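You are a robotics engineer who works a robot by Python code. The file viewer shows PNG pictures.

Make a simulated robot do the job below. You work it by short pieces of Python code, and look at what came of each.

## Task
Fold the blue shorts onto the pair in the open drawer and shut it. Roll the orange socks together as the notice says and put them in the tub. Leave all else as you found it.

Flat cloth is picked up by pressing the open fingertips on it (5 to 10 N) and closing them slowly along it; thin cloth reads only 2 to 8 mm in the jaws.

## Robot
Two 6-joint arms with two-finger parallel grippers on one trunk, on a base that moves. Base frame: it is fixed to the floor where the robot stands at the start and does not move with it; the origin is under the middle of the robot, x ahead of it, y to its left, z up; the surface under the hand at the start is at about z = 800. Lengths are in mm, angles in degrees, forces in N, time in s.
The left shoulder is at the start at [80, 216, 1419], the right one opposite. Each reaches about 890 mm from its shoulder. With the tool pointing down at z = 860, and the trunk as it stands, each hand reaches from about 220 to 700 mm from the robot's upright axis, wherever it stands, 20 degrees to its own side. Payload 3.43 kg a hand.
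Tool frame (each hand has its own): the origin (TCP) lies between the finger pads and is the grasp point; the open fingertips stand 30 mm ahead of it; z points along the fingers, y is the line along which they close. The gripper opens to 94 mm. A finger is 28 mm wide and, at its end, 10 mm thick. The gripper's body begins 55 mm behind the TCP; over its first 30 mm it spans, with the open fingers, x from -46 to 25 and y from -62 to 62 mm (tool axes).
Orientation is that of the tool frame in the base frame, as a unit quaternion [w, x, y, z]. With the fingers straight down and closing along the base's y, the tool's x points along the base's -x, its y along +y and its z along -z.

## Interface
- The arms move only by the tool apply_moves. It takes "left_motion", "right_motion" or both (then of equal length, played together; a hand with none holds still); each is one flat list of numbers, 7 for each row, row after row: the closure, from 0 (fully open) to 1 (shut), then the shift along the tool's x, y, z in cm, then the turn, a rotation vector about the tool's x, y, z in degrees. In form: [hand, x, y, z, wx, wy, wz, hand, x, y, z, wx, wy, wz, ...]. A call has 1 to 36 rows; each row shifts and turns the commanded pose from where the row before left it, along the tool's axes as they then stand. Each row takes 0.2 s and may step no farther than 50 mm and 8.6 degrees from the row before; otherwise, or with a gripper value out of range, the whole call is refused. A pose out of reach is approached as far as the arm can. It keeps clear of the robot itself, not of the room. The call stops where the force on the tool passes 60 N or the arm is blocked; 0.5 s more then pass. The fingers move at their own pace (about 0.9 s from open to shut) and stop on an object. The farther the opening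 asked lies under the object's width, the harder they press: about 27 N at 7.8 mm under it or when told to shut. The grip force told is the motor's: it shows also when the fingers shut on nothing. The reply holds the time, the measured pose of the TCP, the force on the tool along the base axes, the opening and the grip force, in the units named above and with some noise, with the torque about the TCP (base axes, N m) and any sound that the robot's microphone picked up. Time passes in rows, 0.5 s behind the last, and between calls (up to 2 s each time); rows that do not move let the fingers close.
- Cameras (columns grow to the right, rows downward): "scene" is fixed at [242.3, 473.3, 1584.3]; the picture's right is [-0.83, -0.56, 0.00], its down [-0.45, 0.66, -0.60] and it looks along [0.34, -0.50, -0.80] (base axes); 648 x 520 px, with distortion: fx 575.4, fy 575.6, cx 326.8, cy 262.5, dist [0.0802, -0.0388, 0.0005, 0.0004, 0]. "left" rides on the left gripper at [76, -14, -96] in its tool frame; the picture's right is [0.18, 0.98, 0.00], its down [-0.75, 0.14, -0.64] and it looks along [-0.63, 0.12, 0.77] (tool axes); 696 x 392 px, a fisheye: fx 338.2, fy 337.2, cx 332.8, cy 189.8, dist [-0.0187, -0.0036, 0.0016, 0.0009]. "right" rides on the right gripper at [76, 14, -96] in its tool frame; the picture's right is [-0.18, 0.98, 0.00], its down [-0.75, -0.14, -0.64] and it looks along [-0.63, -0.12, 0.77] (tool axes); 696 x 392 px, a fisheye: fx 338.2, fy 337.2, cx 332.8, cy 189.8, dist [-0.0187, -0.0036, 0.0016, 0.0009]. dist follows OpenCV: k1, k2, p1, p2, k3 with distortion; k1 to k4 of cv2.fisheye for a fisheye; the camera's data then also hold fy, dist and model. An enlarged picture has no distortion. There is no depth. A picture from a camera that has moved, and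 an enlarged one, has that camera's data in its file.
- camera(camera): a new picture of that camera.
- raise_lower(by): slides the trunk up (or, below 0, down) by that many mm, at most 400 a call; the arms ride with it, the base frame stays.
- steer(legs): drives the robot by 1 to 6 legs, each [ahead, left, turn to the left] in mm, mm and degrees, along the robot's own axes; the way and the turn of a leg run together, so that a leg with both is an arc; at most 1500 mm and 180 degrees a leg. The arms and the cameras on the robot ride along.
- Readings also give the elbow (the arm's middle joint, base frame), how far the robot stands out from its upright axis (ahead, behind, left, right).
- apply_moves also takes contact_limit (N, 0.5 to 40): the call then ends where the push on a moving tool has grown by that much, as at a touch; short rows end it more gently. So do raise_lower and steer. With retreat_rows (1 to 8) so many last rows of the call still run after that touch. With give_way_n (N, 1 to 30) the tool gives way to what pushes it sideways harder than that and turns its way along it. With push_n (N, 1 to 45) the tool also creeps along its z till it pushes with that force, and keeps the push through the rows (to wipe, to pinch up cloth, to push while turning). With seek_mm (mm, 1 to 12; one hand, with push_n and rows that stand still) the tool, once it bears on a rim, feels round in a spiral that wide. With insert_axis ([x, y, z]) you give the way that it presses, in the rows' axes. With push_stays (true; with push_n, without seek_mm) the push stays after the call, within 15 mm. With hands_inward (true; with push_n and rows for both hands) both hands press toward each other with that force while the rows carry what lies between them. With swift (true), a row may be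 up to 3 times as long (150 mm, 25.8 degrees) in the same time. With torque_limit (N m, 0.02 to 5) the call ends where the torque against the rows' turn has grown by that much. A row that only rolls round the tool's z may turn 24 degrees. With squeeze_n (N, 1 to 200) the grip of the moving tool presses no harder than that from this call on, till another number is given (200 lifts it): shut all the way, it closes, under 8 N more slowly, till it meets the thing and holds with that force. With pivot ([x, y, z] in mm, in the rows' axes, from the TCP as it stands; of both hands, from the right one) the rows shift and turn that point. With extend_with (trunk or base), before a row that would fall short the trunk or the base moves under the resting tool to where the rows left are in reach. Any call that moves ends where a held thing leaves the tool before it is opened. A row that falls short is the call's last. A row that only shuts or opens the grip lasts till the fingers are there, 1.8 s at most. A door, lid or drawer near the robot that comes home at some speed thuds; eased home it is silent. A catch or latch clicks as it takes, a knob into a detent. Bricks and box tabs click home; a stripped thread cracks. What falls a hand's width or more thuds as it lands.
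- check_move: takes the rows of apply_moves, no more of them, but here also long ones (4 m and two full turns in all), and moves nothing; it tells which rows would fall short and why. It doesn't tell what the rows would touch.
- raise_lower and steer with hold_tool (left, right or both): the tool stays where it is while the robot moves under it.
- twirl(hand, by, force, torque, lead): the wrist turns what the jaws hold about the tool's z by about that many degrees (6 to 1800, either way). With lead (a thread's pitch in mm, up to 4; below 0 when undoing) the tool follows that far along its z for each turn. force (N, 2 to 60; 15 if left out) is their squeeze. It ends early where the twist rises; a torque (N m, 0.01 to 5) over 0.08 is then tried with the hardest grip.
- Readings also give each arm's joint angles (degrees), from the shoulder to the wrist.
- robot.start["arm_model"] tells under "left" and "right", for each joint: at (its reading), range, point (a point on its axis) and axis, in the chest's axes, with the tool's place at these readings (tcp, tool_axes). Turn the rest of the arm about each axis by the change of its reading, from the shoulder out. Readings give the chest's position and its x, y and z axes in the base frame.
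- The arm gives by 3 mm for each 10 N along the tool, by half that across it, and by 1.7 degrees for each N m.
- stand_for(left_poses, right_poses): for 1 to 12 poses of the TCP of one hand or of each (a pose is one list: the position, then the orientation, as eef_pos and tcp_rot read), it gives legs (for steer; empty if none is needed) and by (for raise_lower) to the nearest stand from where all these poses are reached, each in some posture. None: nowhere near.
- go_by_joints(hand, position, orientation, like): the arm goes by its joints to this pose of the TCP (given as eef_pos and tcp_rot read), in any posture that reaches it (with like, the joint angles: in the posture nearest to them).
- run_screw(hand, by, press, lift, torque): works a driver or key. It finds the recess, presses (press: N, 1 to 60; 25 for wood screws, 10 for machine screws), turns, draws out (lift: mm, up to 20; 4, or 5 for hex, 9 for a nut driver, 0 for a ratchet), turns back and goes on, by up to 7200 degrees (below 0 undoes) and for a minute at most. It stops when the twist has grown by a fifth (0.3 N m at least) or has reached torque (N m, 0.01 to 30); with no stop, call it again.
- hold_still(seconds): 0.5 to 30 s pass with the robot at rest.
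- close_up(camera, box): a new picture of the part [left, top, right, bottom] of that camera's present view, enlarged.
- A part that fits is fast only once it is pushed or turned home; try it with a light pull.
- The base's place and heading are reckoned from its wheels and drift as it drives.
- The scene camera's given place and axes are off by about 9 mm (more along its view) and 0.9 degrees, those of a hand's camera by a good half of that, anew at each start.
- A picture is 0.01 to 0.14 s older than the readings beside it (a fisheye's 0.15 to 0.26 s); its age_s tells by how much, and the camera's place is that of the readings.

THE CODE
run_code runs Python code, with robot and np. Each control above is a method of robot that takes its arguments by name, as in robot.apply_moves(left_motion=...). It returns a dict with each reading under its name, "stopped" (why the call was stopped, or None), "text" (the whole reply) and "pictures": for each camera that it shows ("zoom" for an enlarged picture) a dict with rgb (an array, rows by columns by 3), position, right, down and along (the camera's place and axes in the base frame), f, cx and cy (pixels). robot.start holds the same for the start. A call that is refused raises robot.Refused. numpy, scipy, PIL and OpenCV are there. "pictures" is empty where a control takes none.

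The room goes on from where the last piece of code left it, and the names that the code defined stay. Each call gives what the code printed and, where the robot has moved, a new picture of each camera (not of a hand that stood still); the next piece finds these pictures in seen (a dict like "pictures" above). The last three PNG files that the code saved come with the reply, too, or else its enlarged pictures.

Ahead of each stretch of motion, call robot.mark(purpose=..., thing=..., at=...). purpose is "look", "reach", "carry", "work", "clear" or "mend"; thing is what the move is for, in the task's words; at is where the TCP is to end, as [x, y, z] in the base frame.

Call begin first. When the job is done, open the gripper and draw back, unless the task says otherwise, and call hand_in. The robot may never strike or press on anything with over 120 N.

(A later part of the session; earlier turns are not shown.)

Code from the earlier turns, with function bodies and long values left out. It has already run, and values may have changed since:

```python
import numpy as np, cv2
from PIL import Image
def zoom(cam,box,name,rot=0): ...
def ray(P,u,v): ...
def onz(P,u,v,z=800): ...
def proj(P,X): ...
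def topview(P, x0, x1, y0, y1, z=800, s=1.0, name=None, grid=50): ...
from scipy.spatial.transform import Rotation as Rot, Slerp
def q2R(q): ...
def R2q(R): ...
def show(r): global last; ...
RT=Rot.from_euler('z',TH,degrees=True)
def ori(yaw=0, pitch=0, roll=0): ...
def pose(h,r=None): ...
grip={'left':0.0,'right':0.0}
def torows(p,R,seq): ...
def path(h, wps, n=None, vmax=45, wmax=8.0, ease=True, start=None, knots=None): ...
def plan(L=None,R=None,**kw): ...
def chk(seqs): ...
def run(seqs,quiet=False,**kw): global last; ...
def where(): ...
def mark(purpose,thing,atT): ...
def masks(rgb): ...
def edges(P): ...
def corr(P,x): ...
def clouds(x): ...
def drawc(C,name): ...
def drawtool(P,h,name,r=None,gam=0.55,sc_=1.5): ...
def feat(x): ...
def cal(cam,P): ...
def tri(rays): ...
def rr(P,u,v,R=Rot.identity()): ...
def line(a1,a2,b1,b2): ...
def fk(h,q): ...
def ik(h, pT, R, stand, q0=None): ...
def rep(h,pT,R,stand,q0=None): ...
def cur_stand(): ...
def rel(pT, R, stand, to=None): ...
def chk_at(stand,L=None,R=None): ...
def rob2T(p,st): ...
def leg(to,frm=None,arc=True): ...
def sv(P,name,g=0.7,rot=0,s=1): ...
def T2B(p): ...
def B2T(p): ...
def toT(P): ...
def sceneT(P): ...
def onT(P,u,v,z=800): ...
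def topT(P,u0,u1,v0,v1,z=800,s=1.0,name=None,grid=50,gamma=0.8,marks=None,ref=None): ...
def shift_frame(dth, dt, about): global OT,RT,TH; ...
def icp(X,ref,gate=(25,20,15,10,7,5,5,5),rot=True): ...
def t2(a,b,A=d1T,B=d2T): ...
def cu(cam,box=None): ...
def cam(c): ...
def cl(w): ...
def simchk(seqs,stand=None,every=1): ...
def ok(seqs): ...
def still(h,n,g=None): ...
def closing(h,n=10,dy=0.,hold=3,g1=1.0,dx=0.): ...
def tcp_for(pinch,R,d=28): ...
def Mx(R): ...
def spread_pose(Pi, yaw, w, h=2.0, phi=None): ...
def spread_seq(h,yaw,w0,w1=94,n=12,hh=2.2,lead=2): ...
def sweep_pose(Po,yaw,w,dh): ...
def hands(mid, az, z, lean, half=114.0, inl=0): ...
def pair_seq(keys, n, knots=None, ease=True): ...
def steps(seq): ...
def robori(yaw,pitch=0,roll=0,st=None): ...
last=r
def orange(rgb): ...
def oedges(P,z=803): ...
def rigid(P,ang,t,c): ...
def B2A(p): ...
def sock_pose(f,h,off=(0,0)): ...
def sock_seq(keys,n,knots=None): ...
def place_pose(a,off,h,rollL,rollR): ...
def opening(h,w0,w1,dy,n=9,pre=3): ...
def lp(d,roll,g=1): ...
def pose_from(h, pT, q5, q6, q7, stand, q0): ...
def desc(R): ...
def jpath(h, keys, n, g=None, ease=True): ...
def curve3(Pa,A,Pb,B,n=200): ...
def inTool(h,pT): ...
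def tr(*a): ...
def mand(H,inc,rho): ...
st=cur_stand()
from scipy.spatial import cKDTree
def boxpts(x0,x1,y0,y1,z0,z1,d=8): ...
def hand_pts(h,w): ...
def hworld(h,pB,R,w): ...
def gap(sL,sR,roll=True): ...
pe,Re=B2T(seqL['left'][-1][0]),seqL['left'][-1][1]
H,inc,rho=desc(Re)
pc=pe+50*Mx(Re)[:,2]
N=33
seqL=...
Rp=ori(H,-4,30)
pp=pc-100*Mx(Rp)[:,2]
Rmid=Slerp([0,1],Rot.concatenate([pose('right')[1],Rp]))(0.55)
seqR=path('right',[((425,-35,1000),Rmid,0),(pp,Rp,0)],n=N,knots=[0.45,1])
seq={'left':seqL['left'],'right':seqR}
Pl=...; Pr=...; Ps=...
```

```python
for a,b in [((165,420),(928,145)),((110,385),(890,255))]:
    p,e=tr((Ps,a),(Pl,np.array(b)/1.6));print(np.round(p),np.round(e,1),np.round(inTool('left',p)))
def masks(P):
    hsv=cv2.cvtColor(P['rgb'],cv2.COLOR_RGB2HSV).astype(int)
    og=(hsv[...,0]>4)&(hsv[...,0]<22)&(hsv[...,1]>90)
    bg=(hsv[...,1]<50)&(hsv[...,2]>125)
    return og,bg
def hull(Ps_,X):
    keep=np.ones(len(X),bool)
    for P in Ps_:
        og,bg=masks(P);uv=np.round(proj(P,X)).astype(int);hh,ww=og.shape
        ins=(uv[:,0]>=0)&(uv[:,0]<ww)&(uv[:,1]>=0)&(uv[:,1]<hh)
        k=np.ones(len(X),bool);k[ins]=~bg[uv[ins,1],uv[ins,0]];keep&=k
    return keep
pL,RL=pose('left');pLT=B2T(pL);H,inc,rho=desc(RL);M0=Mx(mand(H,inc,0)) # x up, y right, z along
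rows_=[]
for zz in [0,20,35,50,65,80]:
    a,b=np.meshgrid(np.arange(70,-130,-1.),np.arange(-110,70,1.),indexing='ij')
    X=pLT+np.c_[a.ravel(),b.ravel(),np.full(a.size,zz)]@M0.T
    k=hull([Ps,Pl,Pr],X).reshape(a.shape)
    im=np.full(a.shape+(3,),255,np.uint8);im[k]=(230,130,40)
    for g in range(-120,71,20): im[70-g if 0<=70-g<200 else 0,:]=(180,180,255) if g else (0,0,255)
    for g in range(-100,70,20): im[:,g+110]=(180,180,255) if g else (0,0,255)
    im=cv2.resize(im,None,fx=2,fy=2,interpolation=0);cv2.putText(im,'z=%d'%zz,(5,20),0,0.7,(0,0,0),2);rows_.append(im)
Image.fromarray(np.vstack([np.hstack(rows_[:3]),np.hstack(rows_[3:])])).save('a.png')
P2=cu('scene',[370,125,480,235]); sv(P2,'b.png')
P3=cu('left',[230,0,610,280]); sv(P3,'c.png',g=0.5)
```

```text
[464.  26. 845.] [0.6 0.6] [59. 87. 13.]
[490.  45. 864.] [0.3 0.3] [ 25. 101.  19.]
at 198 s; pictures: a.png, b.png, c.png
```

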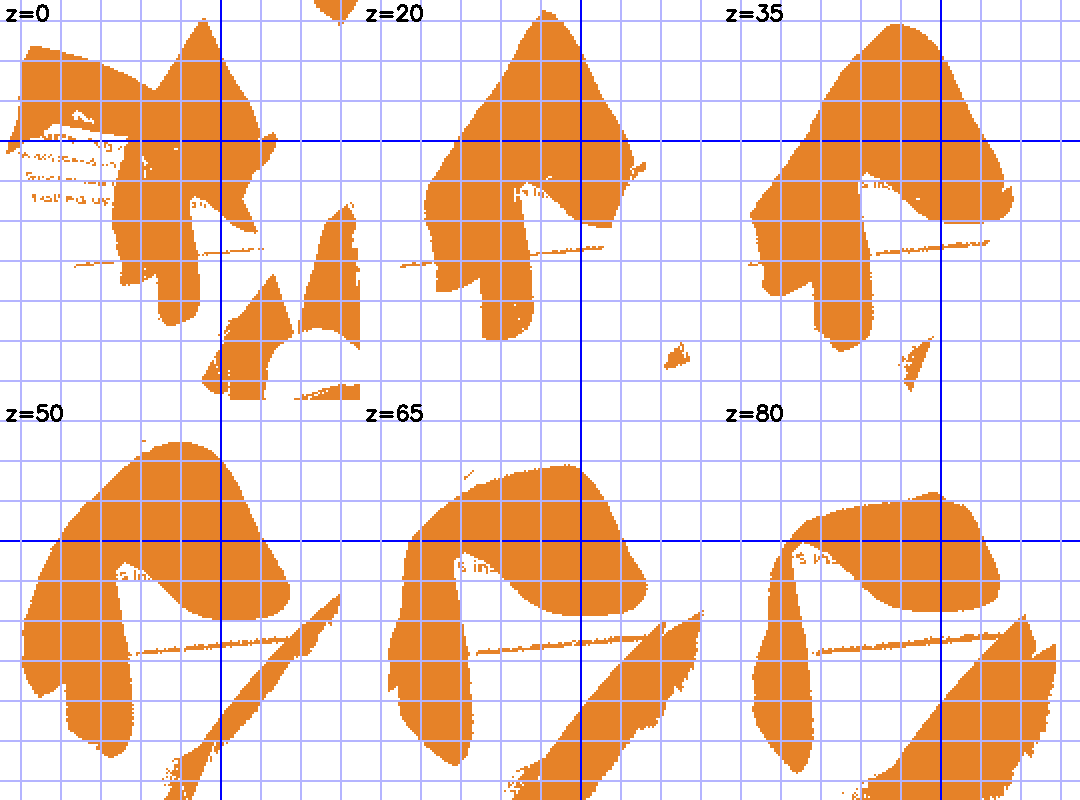

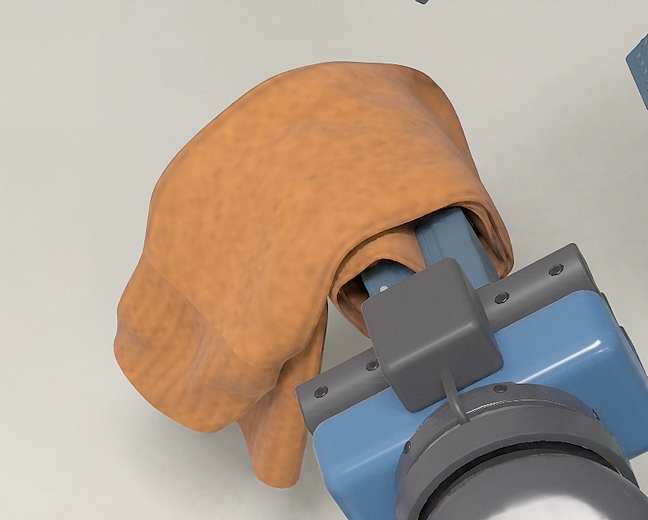

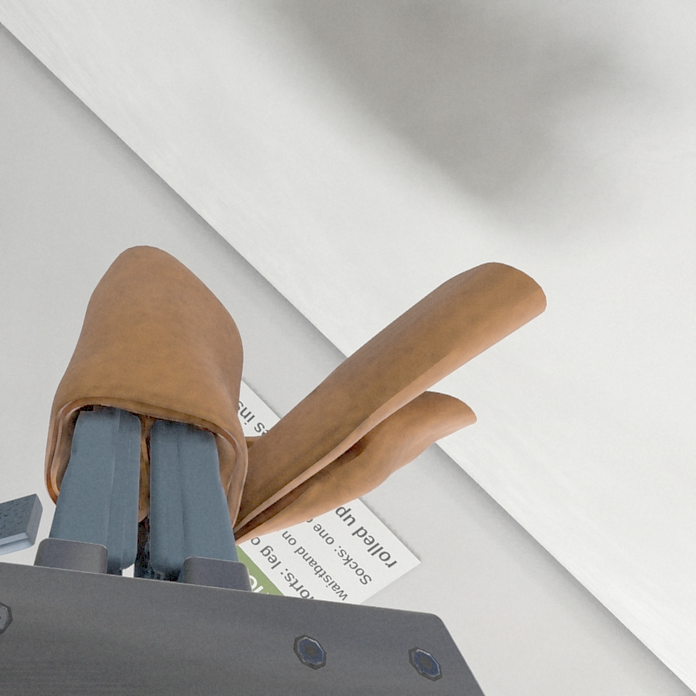

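```python
A=[(440,90),(415,68),(380,63),(330,62),(280,75),(230,105),(180,150),(152,195),(145,245),(125,295),(114,345)]
B=np.array([(441,130),(446,185),(480,213),(520,222),(580,212),(620,187),(660,162),(688,125),(685,95),(660,55),(637,3)])/1.6
for p,e,k in curve3(P2,A,Pr,B): print(np.round(p),'e %.1f'%e,k,'up,right,along',np.round(M0.T@(p-pLT)))
for p in [(464,26,845),(490,45,864)]: print(np.round(M0.T@(np.array(p)-pLT)))
P4=cu('right',[240,0,470,160]); sv(P4,'a.png')
```

```text
[505. -66. 946.] e 0.1 66 up,right,along [20. 10. 79.]
[508. -55. 960.] e 0.0 81 up,right,along [33. -2. 73.]
[508. -35. 974.] e 0.0 108 up,right,along [ 44. -18.  58.]
[518. -23. 971.] e 2.0 120 up,right,along [ 42. -33.  60.]
[533. -18. 957.] e 3.1 120 up,right,along [ 30. -46.  71.]
[547. -11. 938.] e 1.5 120 up,right,along [ 13. -60.  83.]
[546.  14. 936.] e 0.0 144 up,right,along [  7. -79.  67.]
[544.  27. 924.] e 0.0 161 up,right,along [ -6. -89.  60.]
[621. -58. 784.] e 0.1 66 up,right,along [-122.  -65.  198.]
[638. -70. 732.] e 0.0 57 up,right,along [-168.  -66.  228.]
[525.  57. 886.] e 0.0 193 up,right,along [ -50. -102.   36.]
[-96. -41.  13.]
[-75. -72.  19.]
at 198 s; pictures: a.png
```

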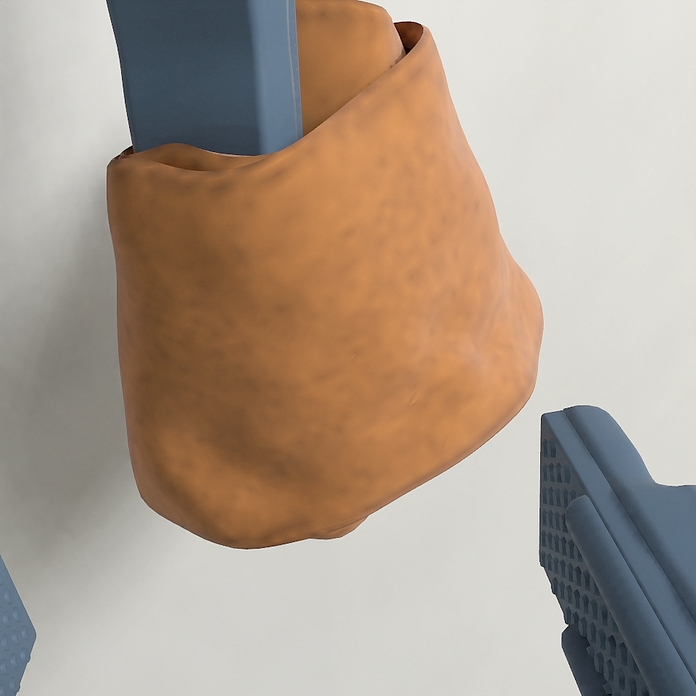

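```python
def in_phi(p,phi):
    u,r_,a=M0.T@(np.array(p)-pLT);c,s=np.cos(np.radians(phi)),np.sin(np.radians(phi))
    return np.array([u*c+r_*s,r_*c-u*s,a])   # height along approach, w (right), along
o=np.array(P4['position'])
for uv in [(108,180),(117,300),(125,400),(142,495),(220,545),(340,537),(430,480),(530,400),(543,320),(500,235),(430,30)]:
    d=ray(P4,*uv)[0];a=in_phi(o,30);b=in_phi(o+d,30)-a
    print(uv,[list(np.round(a+b*(hh-a[0])/b[0])[1:]) for hh in (20,0,-25)])
def clampR(phi,hgt,w,along=54,delta=5):
    # right hand pose round the roll's axis
    c,s=np.cos(np.radians(phi)),np.sin(np.radians(phi))
    up=M0@np.array([c,s,0]);rt=M0@np.array([-s,c,0]);ax=M0[:,2]
    z=-up*np.cos(np.radians(delta))+ax*np.sin(np.radians(delta));y=-rt;x=np.cross(y,z)
    return pLT+up*hgt+rt*w+ax*along,RT*Rot.from_matrix(np.c_[x,y,z])
for a in [(30,60,-10),(30,10,-12),(20,8,-6),(12,8,0)]:
    p,R=clampR(*a);rep('right',p,R,cur_stand());print(np.round(p),gap((pL,RL,1),(T2B(p),R,0)),gap((pL,RL,1),(T2B(p),R,cl(18))))
print(np.round(in_phi(B2T(pose('right')[0]),30)),np.degrees((pose('right')[1].inv()*clampR(30,60,-10)[1]).as_rotvec()))
```

```text
(108, 180) [[np.float64(23.0), np.float64(-1.0)], [np.float64(27.0), np.float64(4.0)], [np.float64(31.0), np.float64(11.0)]]
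(117, 300) [[np.float64(26.0), np.float64(20.0)], [np.float64(30.0), np.float64(27.0)], [np.float64(35.0), np.float64(37.0)]]
(125, 400) [[np.float64(29.0), np.float64(40.0)], [np.float64(34.0), np.float64(50.0)], [np.float64(39.0), np.float64(63.0)]]
(142, 495) [[np.float64(30.0), np.float64(64.0)], [np.float64(35.0), np.float64(77.0)], [np.float64(40.0), np.float64(93.0)]]
(220, 545) [[np.float64(14.0), np.float64(80.0)], [np.float64(17.0), np.float64(94.0)], [np.float64(20.0), np.float64(113.0)]]
(340, 537) [[np.float64(-15.0), np.float64(80.0)], [np.float64(-16.0), np.float64(95.0)], [np.float64(-17.0), np.float64(114.0)]]
(430, 480) [[np.float64(-36.0), np.float64(66.0)], [np.float64(-39.0), np.float64(80.0)], [np.float64(-43.0), np.float64(96.0)]]
(530, 400) [[np.float64(-56.0), np.float64(49.0)], [np.float64(-62.0), np.float64(60.0)], [np.float64(-69.0), np.float64(74.0)]]
(543, 320) [[np.float64(-57.0), np.float64(32.0)], [np.float64(-63.0), np.float64(41.0)], [np.float64(-70.0), np.float64(52.0)]]
(500, 235) [[np.float64(-47.0), np.float64(15.0)], [np.float64(-51.0), np.float64(22.0)], [np.float64(-57.0), np.float64(31.0)]]
(430, 30) [[np.float64(-33.0), np.float64(-17.0)], [np.float64(-36.0), np.float64(-14.0)], [np.float64(-39.0), np.float64(-10.0)]]
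right err 0.0 q [   3.   33.   85.   29. -104.   47.] elbowT [ 142. -137. 1044.] elbow rob [ 309. -226.] wristT [ 437. -158. 1164.]
[484. -65. 987.] (32, 15, 863) (17, 4, 863)
right err 0.0 q [ -0.  32.  79.  27. -97.  46.] elbowT [ 138. -126. 1040.] elbow rob [ 304. -215.] wristT [ 447. -131. 1123.]
[493. -39. 946.] (19, 4, 863) (10, 2, 863)
right err 0.0 q [  -3.   36.   75.   20. -102.   46.] elbowT [ 155. -116. 1055.] elbow rob [ 322. -205.] wristT [ 466. -108. 1132.]
[491. -40. 941.] (24, 3, 863) (10, 1, 863)
right err 0.0 q [  -4.   39.   71.   14. -106.   45.] elbowT [ 169. -108. 1068.] elbow rob [ 335. -196.] wristT [ 480.  -91. 1138.]
[488. -44. 939.] (29, 8, 863) (10, 2, 863)
[97.  2. 41.] [0.44574802 0.47554366 5.37506445]
at 198 s; pictures: none, as the robot has not moved
```

```python
wp=[clampR(30,60,-9)+(0,),clampR(29,14,-10)+(0,),clampR(21,8,-7)+(cl(80),),clampR(12,8,-2)+(cl(55),)]
seq={'right':path('right',wp,n=18,knots=[4,10,14,18])};steps(seq)
print([gap((pL,RL,1),b)[0] for b in seq['right']])
if ok(seq):
    mark('reach','orange socks, free end of the roll',wp[-1][0])
    run(seq)
    Ps=cu('scene',[370,100,510,240]); sv(Ps,'a.png')
    Pl=cam('left'); sv(Pl,'b.png',g=0.55,s=1.6)
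    Pr=cam('right'); sv(Pr,'c.png',s=1.6)
```

```text
right max step 11.3 2.4
[58, 54, 44, 35, 29, 24, 22, 21, 21, 21, 20, 19, 18, 16, 15, 14, 13, 13]
rows 18 check: every row is in reach
stopped None | time_s 201.8 | robot x, y, heading [-125.5, 126.8, -17.3] | chest position [-124.8, 125.6, 1326.8] | stands out [700.0, 400.0, 370.0, 340.0] | 
left [ 427.9 -142.9  941.4] [ 0.469  0.132  0.761 -0.428] F [-0.6, -3.1, 1.9] w 7.2 g 9.2 J [-28.0, 8.7, 0.0, 89.3, -160.2, 20.3, -167.5] elb [79.0, 243.0, 974.0]
right [ 462.6 -186.2  939.5] [-0.005  0.45   0.885  0.118] F [0.7, 2.4, 0.7] w 54.0 g 0.6 J [-4.5, 39.0, 0.0, 70.3, 13.8, -106.0, 45.3] elb [138.0, -161.0, 1069.0]
TEXT: right joints allow a turn about the tool's z of: [120.0, -210.0]
left T [444.3 -10.2 941.4] x [-0.45 -0.34 -0.83] y [ 0.41  0.74 -0.53] z [ 0.79 -0.58 -0.19] elbT [  2. 264. 974.]
right T [489.6 -42.2 939.5] x [-0.79  0.6   0.12] y [0.61 0.77 0.2 ] z [ 0.03  0.23 -0.97] elbT [ 171. -108. 1069.]
baseT [-162.2   95.6] -1.2 chest z 1326.8
at 203 s; pictures: scene, right, a.png, b.png, c.png
```

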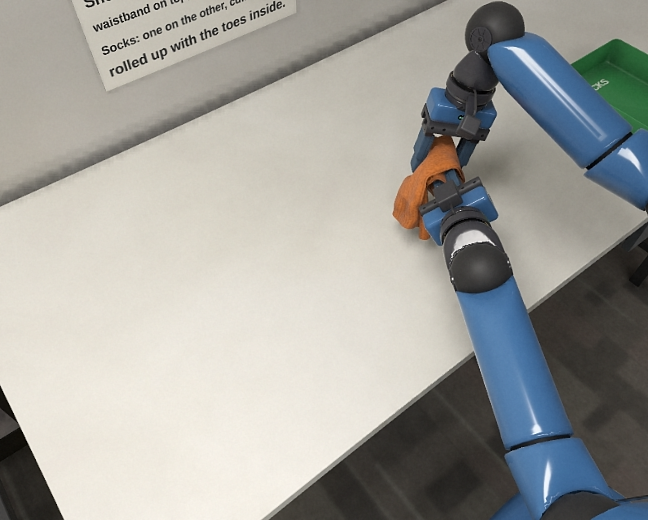

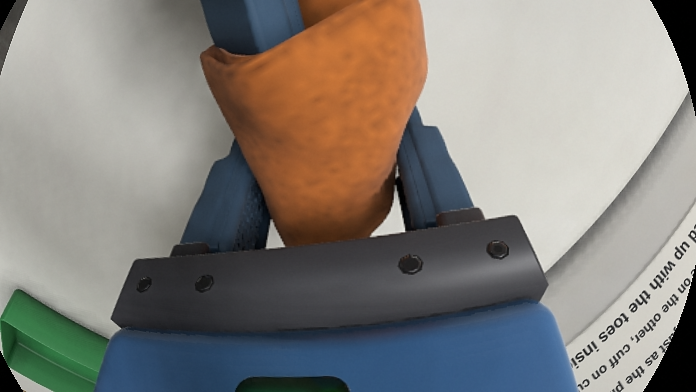

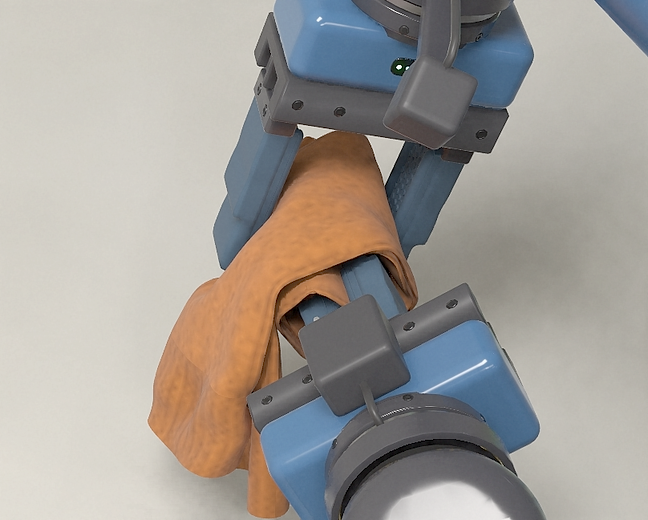

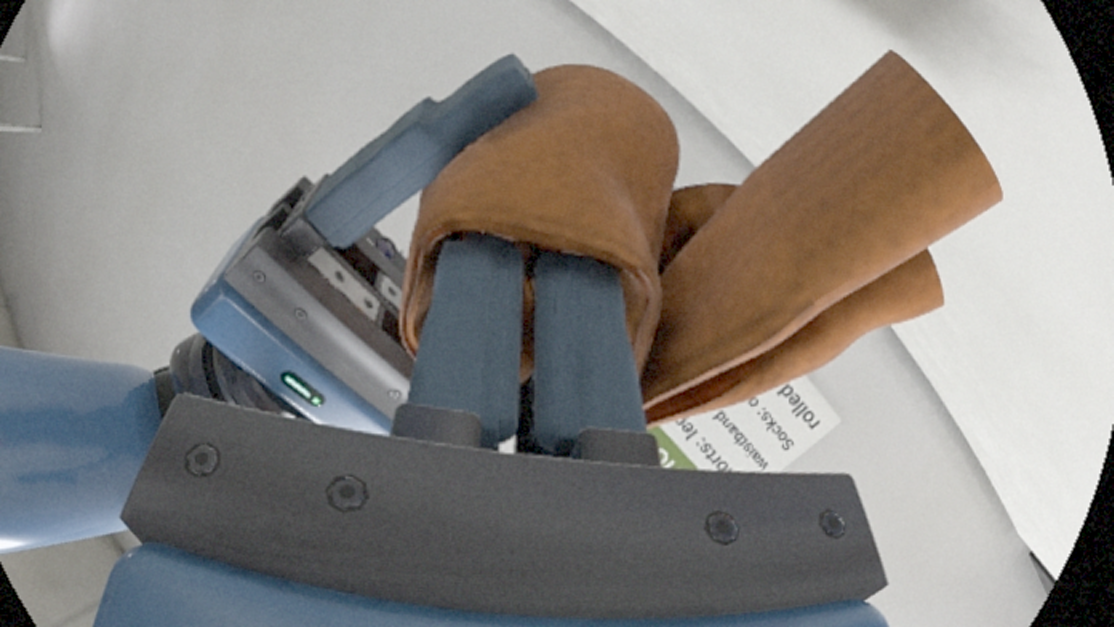

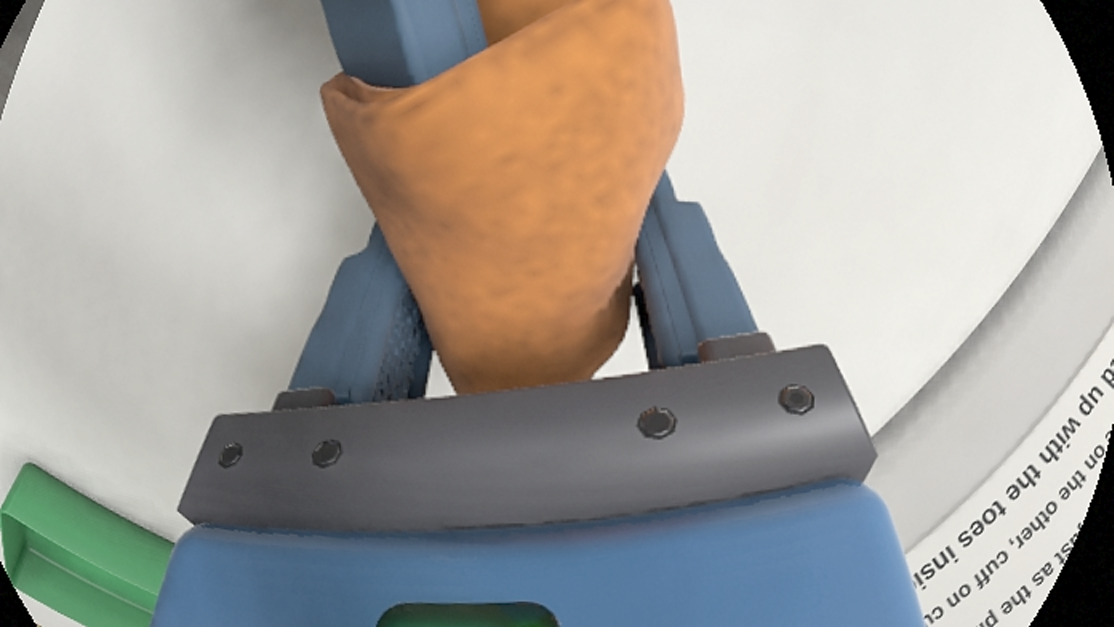

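```python
wp=[clampR(11,7,0)+(1.0,)]
seq={'right':path('right',wp,n=7,ease=False)};seq['right']+= [seq['right'][-1]]*3
run(seq,squeeze_n=14)
Ps=cu('scene',[370,100,510,250]); sv(Ps,'a.png')
Pl=cam('left'); sv(Pl,'b.png',g=0.55,s=1.6)
Pr=cam('right'); sv(Pr,'c.png',s=1.6)
```

```text
stopped None | time_s 205.2 | robot x, y, heading [-125.5, 126.8, -17.3] | chest position [-125.0, 125.5, 1326.8] | stands out [700.0, 400.0, 370.0, 340.0] | 
left [ 425.6 -142.   941.3] [ 0.469  0.131  0.762 -0.428] F [-4.6, 0.0, 0.4] w 7.2 g 9.5 J [-28.1, 8.3, 0.0, 89.7, -160.6, 20.4, -167.0] elb [78.0, 244.0, 974.0]
right [ 461.6 -188.1  938.6] [-0.001  0.448  0.888  0.107] F [4.9, -3.3, -0.4] w 22.4 g 8.6 J [-4.7, 38.9, 0.0, 70.6, 12.4, -106.1, 44.9] elb [138.0, -160.0, 1068.0]
TEXT: right joints allow a turn about the tool's z of: [120.0, -210.0]
left T [441.8 -10.  941.3] x [-0.45 -0.34 -0.83] y [ 0.41  0.74 -0.53] z [ 0.79 -0.58 -0.19] elbT [  1. 265. 974.]
right T [489.2 -44.3 938.6] x [-0.8  0.6  0.1] y [0.6  0.77 0.19] z [ 0.04  0.21 -0.98] elbT [ 170. -107. 1068.]
baseT [-162.2   95.6] -1.2 chest z 1326.8
at 206 s; pictures: scene, right, a.png, b.png, c.png
```

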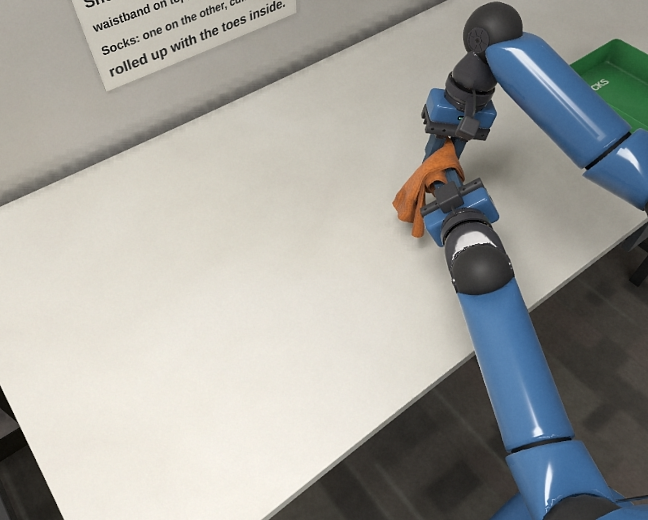

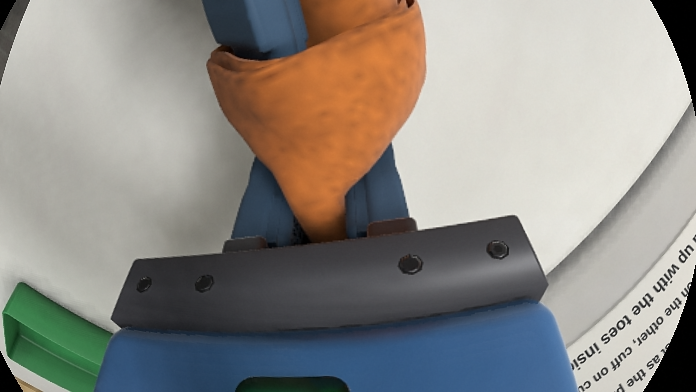

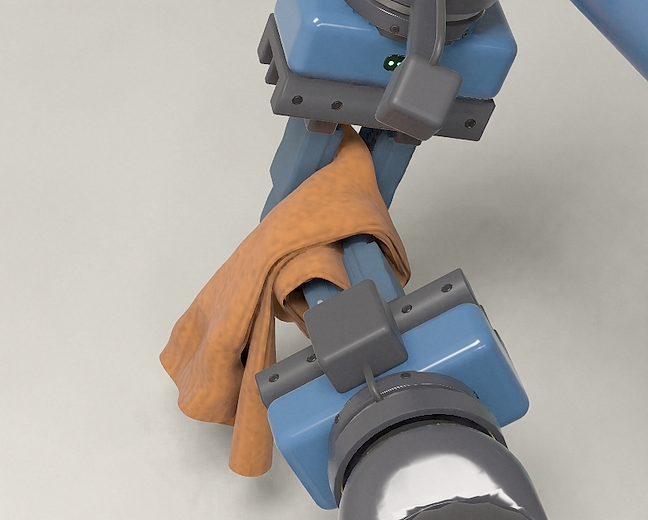

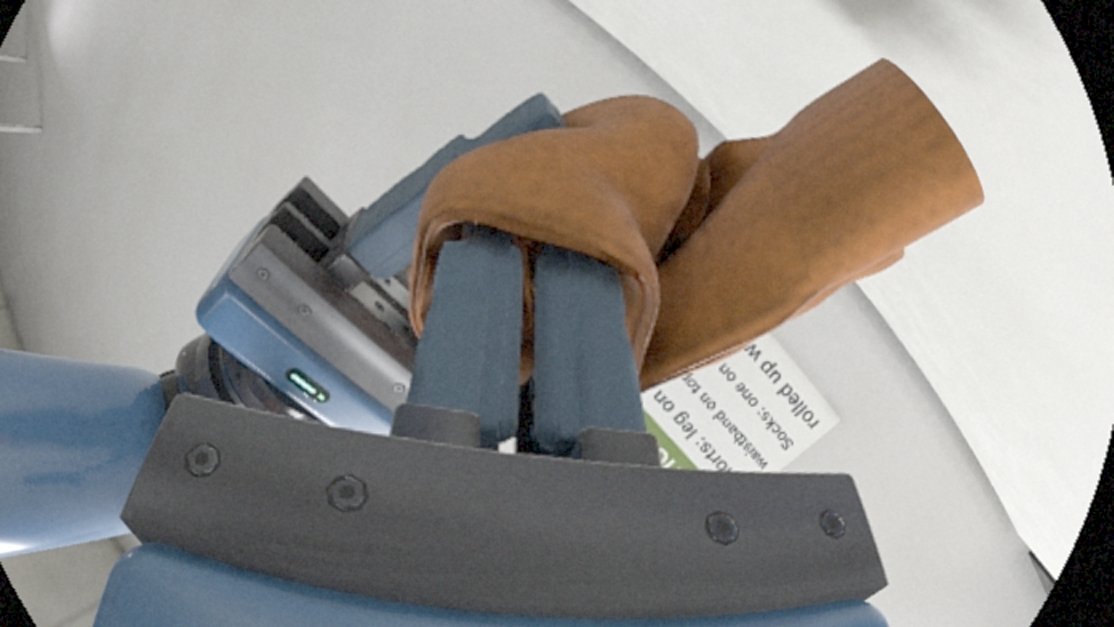

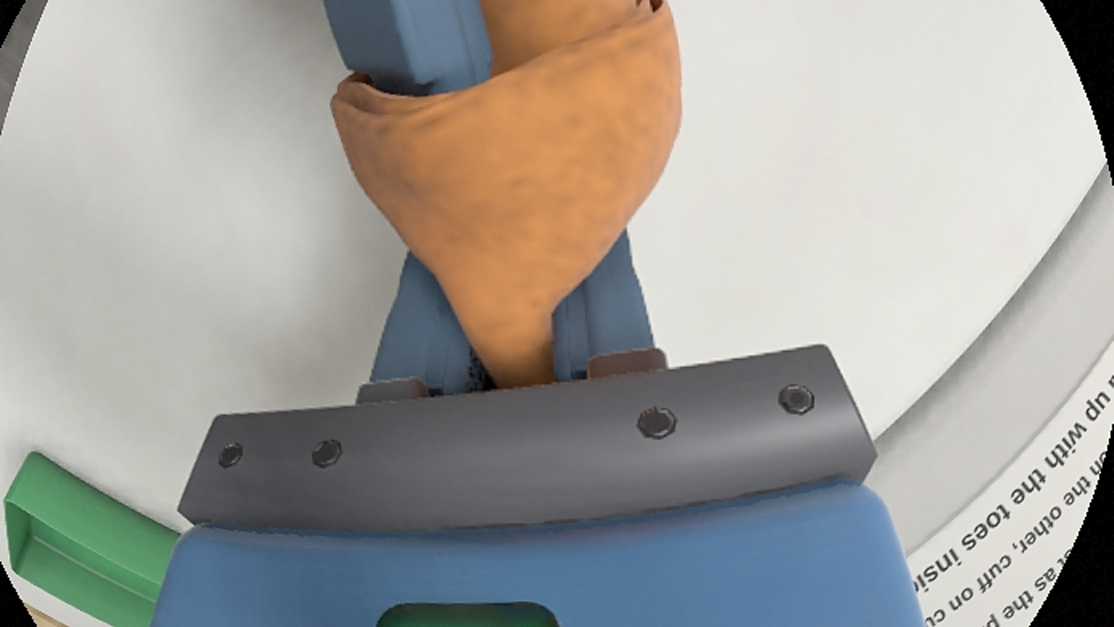

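```python
g=cl(14.5)
pL,RL=pose('left');mark('clear','orange socks, draw the fingers out of the roll',B2T(pL)-62*Mx(RL)[:,2])
rows=[g,0,0,0,0,0,0]*3
for d in [0.2,0.3,0.4,0.5,0.5,0.6,0.6,0.7,0.8,0.8,0.5,0.3]: rows+=[g,0,0,-d,0,0,0]
r=robot.apply_moves(left_motion=rows);grip['left']=g;show(r);where()
Ps=cu('scene',[370,100,510,250]); sv(Ps,'a.png')
Pl=cam('left'); sv(Pl,'b.png',g=0.55,s=1.6)
Pr=cam('right'); sv(Pr,'c.png',s=1.6)
```

```text
stopped None | time_s 210.0 | robot x, y, heading [-125.5, 126.8, -17.3] | chest position [-124.9, 125.5, 1326.8] | stands out [700.0, 400.0, 370.0, 340.0] | 
left [390.4 -94.9 953. ] [ 0.469  0.132  0.762 -0.427] F [-1.6, -1.7, -1.3] w 14.4 g 0.1 J [-26.9, -0.8, 0.0, 102.7, -160.6, 24.5, -166.8] elb [38.0, 286.0, 964.0]
right [ 460.5 -185.8  937.8] [-0.004  0.448  0.888  0.105] F [0.1, -0.9, 0.2] w 16.3 g 12.0 J [-5.0, 38.9, 0.0, 70.5, 12.3, -106.4, 45.1] elb [138.0, -158.0, 1068.0]
TEXT: left joints allow a turn about the tool's z of: [0.0, -340.0]
left T [395.   25.5 953. ] x [-0.45 -0.34 -0.83] y [ 0.41  0.74 -0.53] z [ 0.79 -0.58 -0.2 ] elbT [-49. 294. 964.]
right T [487.5 -42.4 937.8] x [-0.8  0.6  0.1] y [0.61 0.77 0.18] z [ 0.03  0.21 -0.98] elbT [ 170. -105. 1068.]
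baseT [-162.2   95.6] -1.2 chest z 1326.8
at 211 s; pictures: scene, right, left, a.png, b.png, c.png
```

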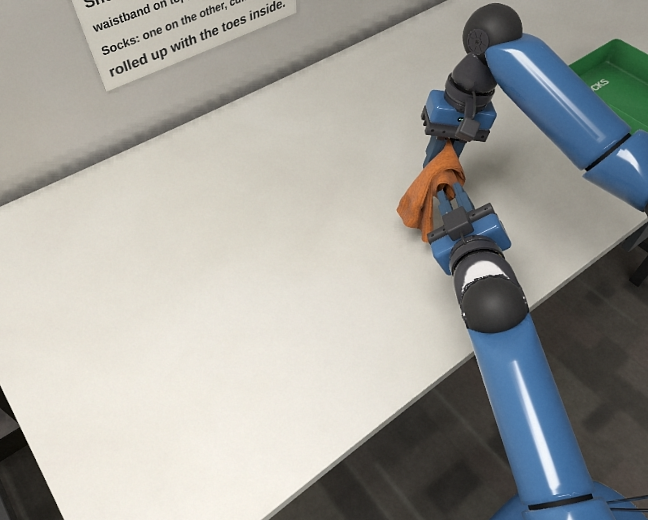

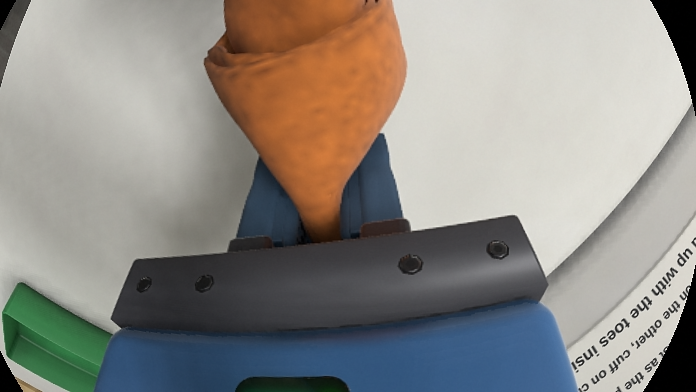

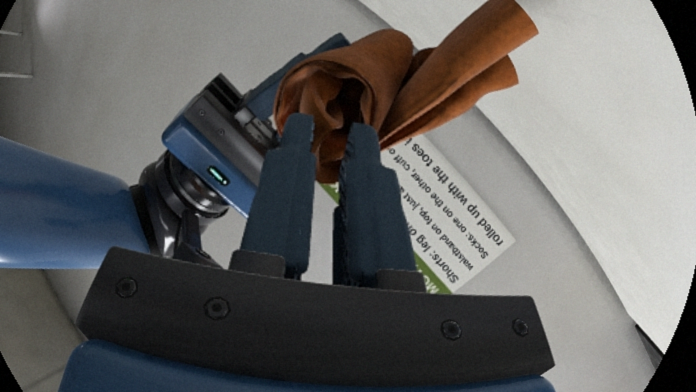

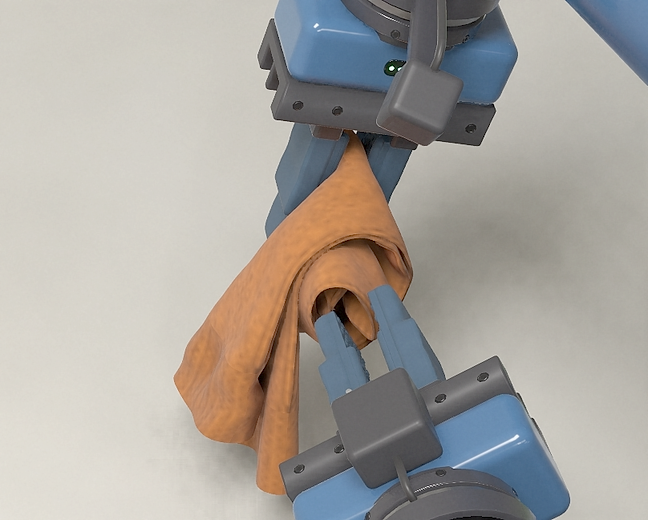

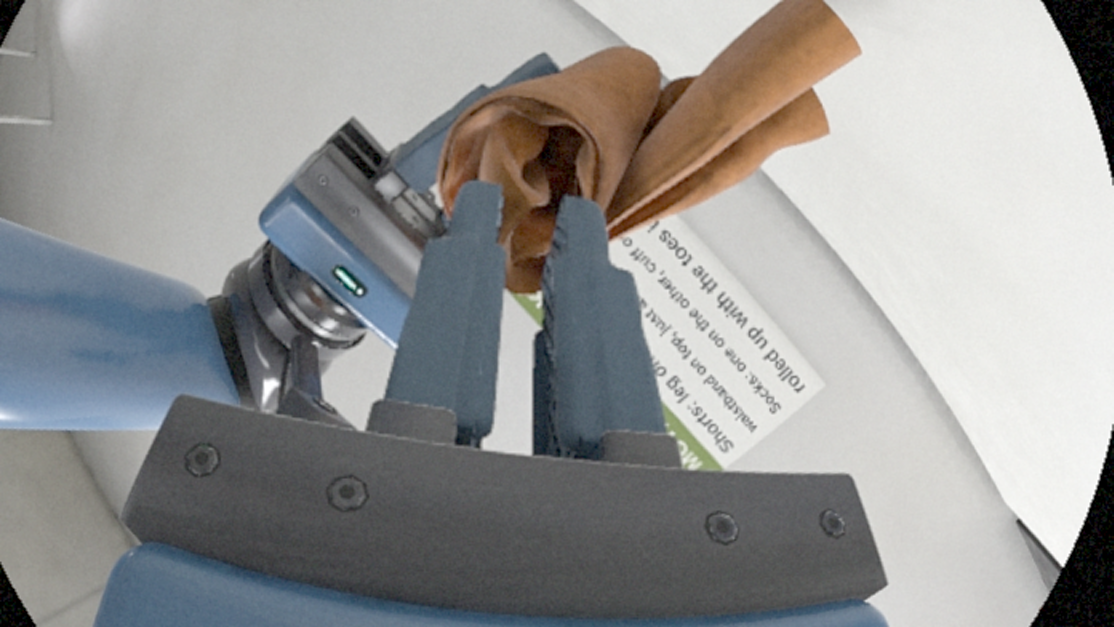

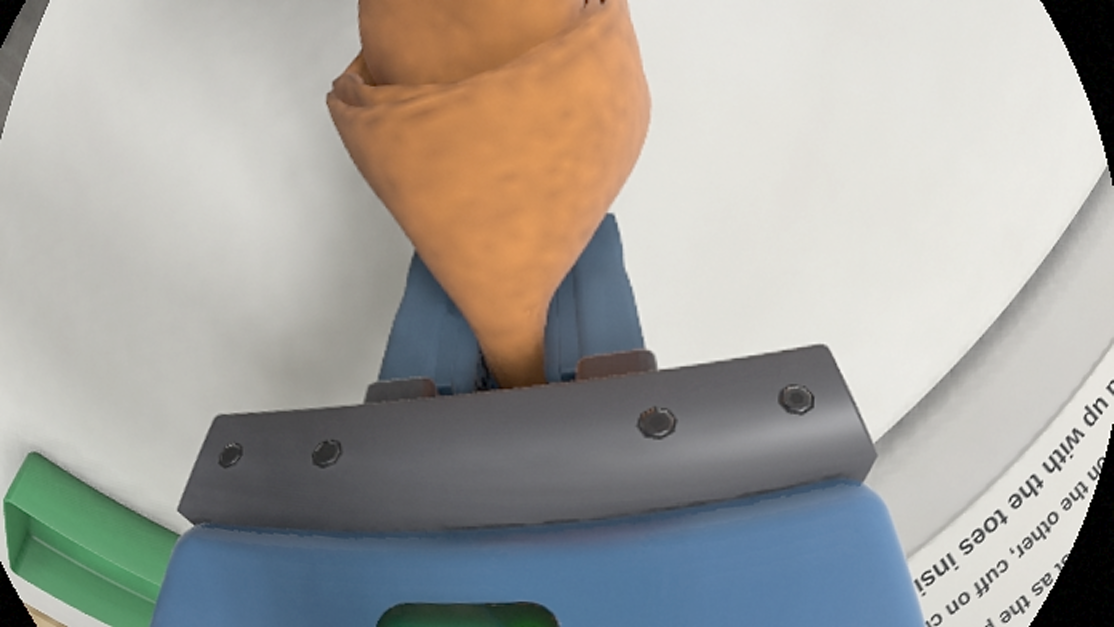

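```python
Pl2=cu('left',[250,0,550,200]); sv(Pl2,'a.png',g=0.5)
Ps2=cu('scene',[385,135,485,250]); sv(Ps2,'b.png')
pR,RR=pose('right')
def inR(p): return np.round(inTool('right',p))
for a,b in [((283,493),(860,52)),((245,443),(829,132)),((258,487),(815,-8))]:
    p,e=tr((Ps,a),(Pl,np.array(b)/1.6));print(np.round(p),np.round(e,1),inR(p),np.round(M0.T@(p-pLT)))
```

```text
[431.  34. 844.] [0.2 0.2] [ 81.   8. 106.] [-103.  -28.  -18.]
[454.  42. 863.] [1.9 1.9] [70. 31. 89.] [-81. -48.  -8.]
[456.  15. 821.] [8.3 8.3] [ 48.   4. 125.] [-120.  -27.   18.]
at 211 s; pictures: a.png, b.png
```

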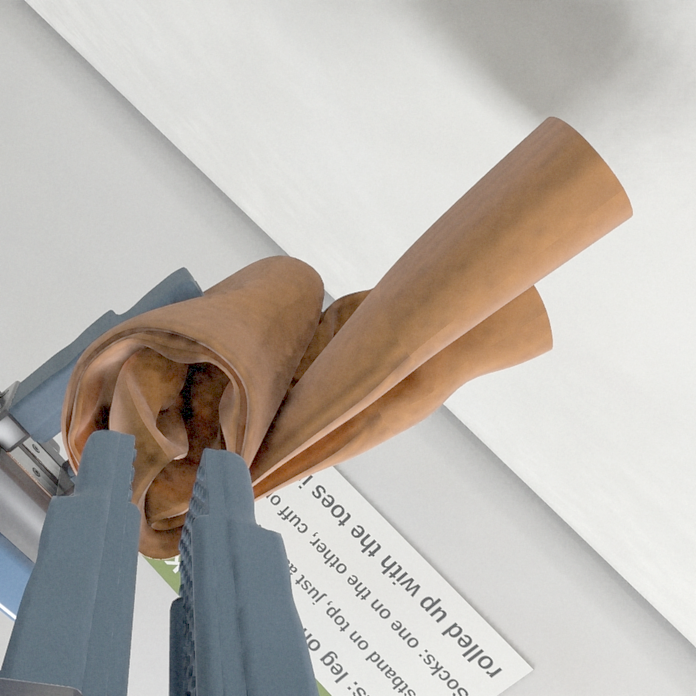

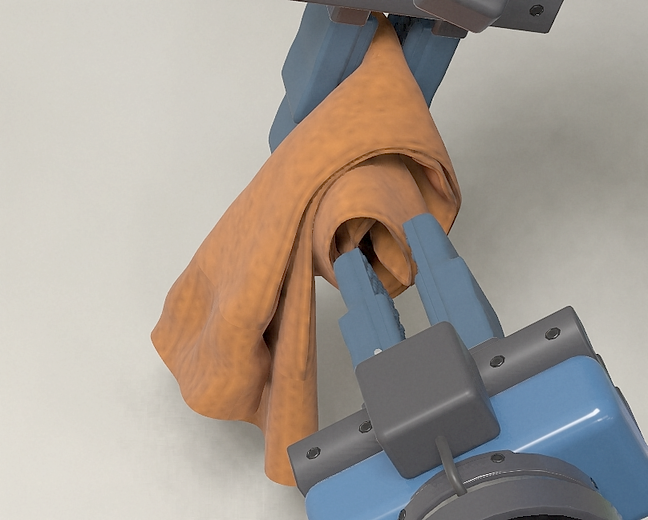

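```python
for st2 in [(-60,-230,0,1467),(-20,-230,0,1467),(-40,-260,0,1447),(-20,-260,0,1427)]:
    print(st2);q=None
    for pT,phi in [((400,-580,985),-20),((400,-580,915),-22),((460,-576,875),-15),((520,-572,853),0),((505,-572,838),50),((430,-572,920),45)]:
        q=rep('right',pT,ori(-90,0,phi),st2,q)
P=cu('scene',[540,25,648,170]); sv(P,'a.png')
print([np.round(onT(P,*p,z=860)) for p in [(10,10)]],P['rgb'].shape)
```

```text
(-60, -230, 0, 1467)
right err 27.5 q [  16.   15.   89.   -7. -115.   71.] elbowT [ 144. -482. 1127.] elbow rob [ 204. -252.] wristT [ 448. -572. 1170.]
right err 0.0 q [  16.   20.   70.   -7. -112.   72.] elbowT [ 172. -490. 1139.] elbow rob [ 232. -260.] wristT [ 477. -580. 1105.]
right err 0.0 q [ 15.  28.  51.  -4. -94.  75.] elbowT [ 217. -498. 1166.] elbow rob [ 277. -268.] wristT [ 513. -576. 1073.]
right err 0.0 q [ 14.  31.  44.   0. -75.  76.] elbowT [ 232. -499. 1176.] elbow rob [ 292. -269.] wristT [ 520. -572. 1058.]
right err 0.0 q [ 21.   4.  67.  36. -28.  43.] elbowT [  79. -468. 1109.] elbow rob [ 139. -238.] wristT [ 348. -572.  970.]
right err 0.0 q [ 25. -10.  99.  23. -50.  56.] elbowT [-1.000e+00 -4.350e+02  1.104e+03] elbow rob [  59. -205.] wristT [ 285. -572. 1065.]
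(-20, -230, 0, 1467)
right err 33.0 q [  18.    7.   99.   -8. -115.   69.] elbowT [ 140. -471. 1113.] elbow rob [ 160. -241.] wristT [ 439. -568. 1170.]
right err 0.0 q [  18.   13.   80.   -7. -114.   70.] elbowT [ 173. -482. 1123.] elbow rob [ 193. -252.] wristT [ 477. -580. 1105.]
right err 0.0 q [ 16.  20.  65.  -4. -99.  74.] elbowT [ 213. -490. 1139.] elbow rob [ 233. -260.] wristT [ 513. -576. 1073.]
right err 0.0 q [ 15.  22.  59.   0. -81.  75.] elbowT [ 223. -491. 1145.] elbow rob [ 243. -261.] wristT [ 520. -572. 1058.]
right err 0.0 q [ 24.  -2.  74.  38. -30.  40.] elbowT [  82. -455. 1104.] elbow rob [ 102. -225.] wristT [ 348. -572.  970.]
right err 0.0 q [ 29. -15. 104.  26. -51.  51.] elbowT [   9. -417. 1108.] elbow rob [  29. -187.] wristT [ 285. -572. 1065.]
(-40, -260, 0, 1447)
right err 43.3 q [  13.    8.  102.   -6. -115.   74.] elbowT [ 125. -496. 1094.] elbow rob [ 165. -236.] wristT [ 428. -568. 1167.]
right err 9.3 q [  13.   14.   82.   -6. -115.   75.] elbowT [ 159. -504. 1104.] elbow rob [ 199. -244.] wristT [ 470. -578. 1103.]
right err 0.0 q [  12.   22.   66.   -3. -102.   78.] elbowT [ 204. -510. 1124.] elbow rob [ 244. -250.] wristT [ 513. -576. 1073.]
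right err 0.0 q [ 11.  23.  60.   0. -84.  79.] elbowT [ 215. -511. 1130.] elbow rob [ 255. -251.] wristT [ 520. -572. 1058.]
right err 0.0 q [ 17.  -2.  78.  27. -30.  55.] elbowT [  63. -483. 1084.] elbow rob [ 103. -223.] wristT [ 348. -572.  970.]
right err 0.0 q [ 21. -15. 107.  19. -51.  62.] elbowT [ -12. -455. 1087.] elbow rob [  28. -195.] wristT [ 285. -572. 1065.]
(-20, -260, 0, 1427)
right err 54.5 q [  14.    3.  111.   -7. -115.   72.] elbowT [ 116. -490. 1068.] elbow rob [ 136. -230.] wristT [ 412. -563. 1164.]
right err 24.0 q [  14.    8.   93.   -6. -115.   74.] elbowT [ 146. -497. 1074.] elbow rob [ 166. -237.] wristT [ 455. -574. 1100.]
right err 0.0 q [  12.   18.   75.   -3. -108.   77.] elbowT [ 202. -507. 1093.] elbow rob [ 222. -247.] wristT [ 513. -576. 1073.]
right err 0.0 q [ 12.  19.  71.   0. -90.  78.] elbowT [ 209. -507. 1097.] elbow rob [ 229. -247.] wristT [ 520. -572. 1058.]
right err 0.0 q [ 18.  -6.  86.  26. -34.  56.] elbowT [  58. -475. 1063.] elbow rob [  78. -215.] wristT [ 348. -572.  970.]
right err 0.0 q [ 23. -18. 113.  20. -55.  61.] elbowT [  -9. -446. 1071.] elbow rob [  11. -186.] wristT [ 285. -572. 1065.]
[array([ 770., -454.,  860.])] (520, 648, 3)
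at 211 s; pictures: a.png
```

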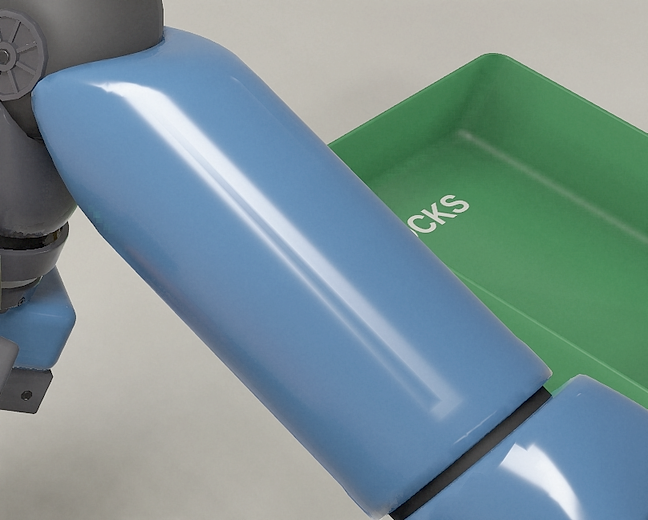

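```python
STN=[-60,-230,0,1470];st=cur_stand()
def to_now(pT,R,stn):
    # pose wanted at stand stn, expressed at the present stand
    d=st[2]-stn[2];Rz=Rot.from_euler('z',d,degrees=True)
    p=Rz.apply(np.array(pT,float)-[stn[0],stn[1],stn[3]])+[st[0],st[1],st[3]]
    return p,RT*Rz*RT.inv()*R
Pl=cam('left');pL,RL=pose('left');ML=Mx(RL)
camrel={k:ML.T@np.array(Pl[k]) for k in ('right','down','along')};camrel['position']=ML.T@(np.array(Pl['position'])-B2T(pL))
def simcam(pT,R):
    P=dict(Pl);M=Mx(R)
    for k in ('right','down','along'): P[k]=M@camrel[k]
    P['position']=np.array(pT)+M@camrel['position'];return P
for pT,Hh,ii in [((420,-265,1120),-62,36),((400,-255,1120),-60,38),((430,-265,1130),-70,38)]:
    R=mand(Hh,ii,0);p,Rn=to_now(pT,R,STN)
    q=rep('left',p,Rn,st,[-25,0,0,100,-140,50,-20])
    print(np.round(p),np.round(proj(simcam(pT,R),[(400,-540,810),(520,-540,810),(460,-540,860),(322,-462,860),(580,-462,860),(580,-650,860),(322,-650,860)])).tolist())
```

```text
left err 0.0 q [ -18.    2.  119. -145.   79.  -38.] elbowT [-33. 294. 966.] elbow rob [125. 201.] wristT [ 242.  198. 1097.]
[317.  50. 977.] [[415.0, 107.0], [350.0, 62.0], [392.0, 66.0], [449.0, 165.0], [289.0, 54.0], [362.0, -12.0], [495.0, 78.0]]
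left err 0.0 q [ -19.   -1.  124. -148.   80.  -34.] elbowT [-51. 300. 964.] elbow rob [107. 207.] wristT [ 220.  202. 1103.]
[297.  61. 977.] [[415.0, 90.0], [352.0, 44.0], [393.0, 48.0], [446.0, 148.0], [291.0, 33.0], [367.0, -27.0], [496.0, 65.0]]
left err 0.0 q [ -16.    7.  116. -140.   87.  -43.] elbowT [  0. 286. 972.] elbow rob [159. 194.] wristT [ 275.  203. 1113.]
[327.  50. 987.] [[400.0, 89.0], [331.0, 53.0], [374.0, 53.0], [441.0, 144.0], [270.0, 54.0], [334.0, -22.0], [475.0, 52.0]]
at 211 s; pictures: none, as the robot has not moved
```

```python
r=robot.hold_still(seconds=0.5) if False else None
where();st=cur_stand()
pL,RL=pose('left');pR,RR=pose('right')
pV,RV=to_now((420,-265,1125),mand(-66,30,0),STN)
qV=rep('left',pV,RV,st,[-25,0,0,100,-140,50,-20])
p1=B2T(pL)-35*Mx(RL)[:,2]+[0,0,3]
seq,Q=jpath('left',[(p1,(-160,27,-160)),((335,62,975),(-152,48,-100)),(pV,tuple(qV[4:7]))],24)
gs=np.interp(np.arange(24),[0,5,16,23],[grip['left'],grip['left'],0,0])
seq={'left':[(p,R,float(g)) for (p,R,_),g in zip(seq['left'],gs)]}
steps(seq);print(np.round(Q[::4]))
def gap2(sL,wR=16):
    A=hworld('left',sL[0],sL[1],94*(1-sL[2]));B=hworld('right',pR,RR,wR)
    e=B2T(last['right_elbow']);w=B2T(pR)-205*Mx(RR)[:,2];F=e+np.outer(np.linspace(0,1,20),w-e)
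    Cc=B2T(pR)+boxpts(-30,85,-30,70,-40,110)@Mx(RR).T
    t=cKDTree(A);return round(t.query(B)[0].min()),round(t.query(F)[0].min()-60),round(t.query(Cc)[0].min()),round(A[:,2].min())
print([gap2(s) for s in seq['left'][::2]]);print(ok(seq))
```

```text
left T [395.   25.5 953. ] x [-0.45 -0.34 -0.83] y [ 0.41  0.74 -0.53] z [ 0.79 -0.58 -0.2 ] elbT [-49. 294. 964.]
right T [487.5 -42.4 937.8] x [-0.8  0.6  0.1] y [0.61 0.77 0.18] z [ 0.03  0.21 -0.98] elbT [ 170. -105. 1068.]
baseT [-162.2   95.6] -1.2 chest z 1326.8
left err 0.0 q [ -15.    1.  117. -136.   76.  -45.] elbowT [-36. 297. 965.] elbow rob [121. 204.] wristT [ 248.  214. 1084.]
left max step 22.3 6.6
[[ -27.   -2.    0.  105. -160.   25. -165.]
 [ -25.   -8.    0.  114. -158.   32. -145.]
 [ -23.   -8.    0.  117. -155.   40. -121.]
 [ -21.   -7.    0.  120. -152.   49.  -99.]
 [ -19.   -5.    0.  121. -147.   58.  -77.]
 [ -16.   -2.    0.  120. -140.   69.  -56.]]
[(57, 85, 11, 879), (59, 94, 39, 901), (61, 93, 50, 916), (62, 93, 56, 919), (60, 79, 60, 925), (53, 74, 61, 929), (48, 76, 61, 923), (45, 82, 61, 920), (44, 86, 59, 921), (50, 93, 58, 930), (57, 100, 55, 941), (65, 90, 54, 952)]
rows 24 check: every row is in reach
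True
at 211 s; pictures: scene
```

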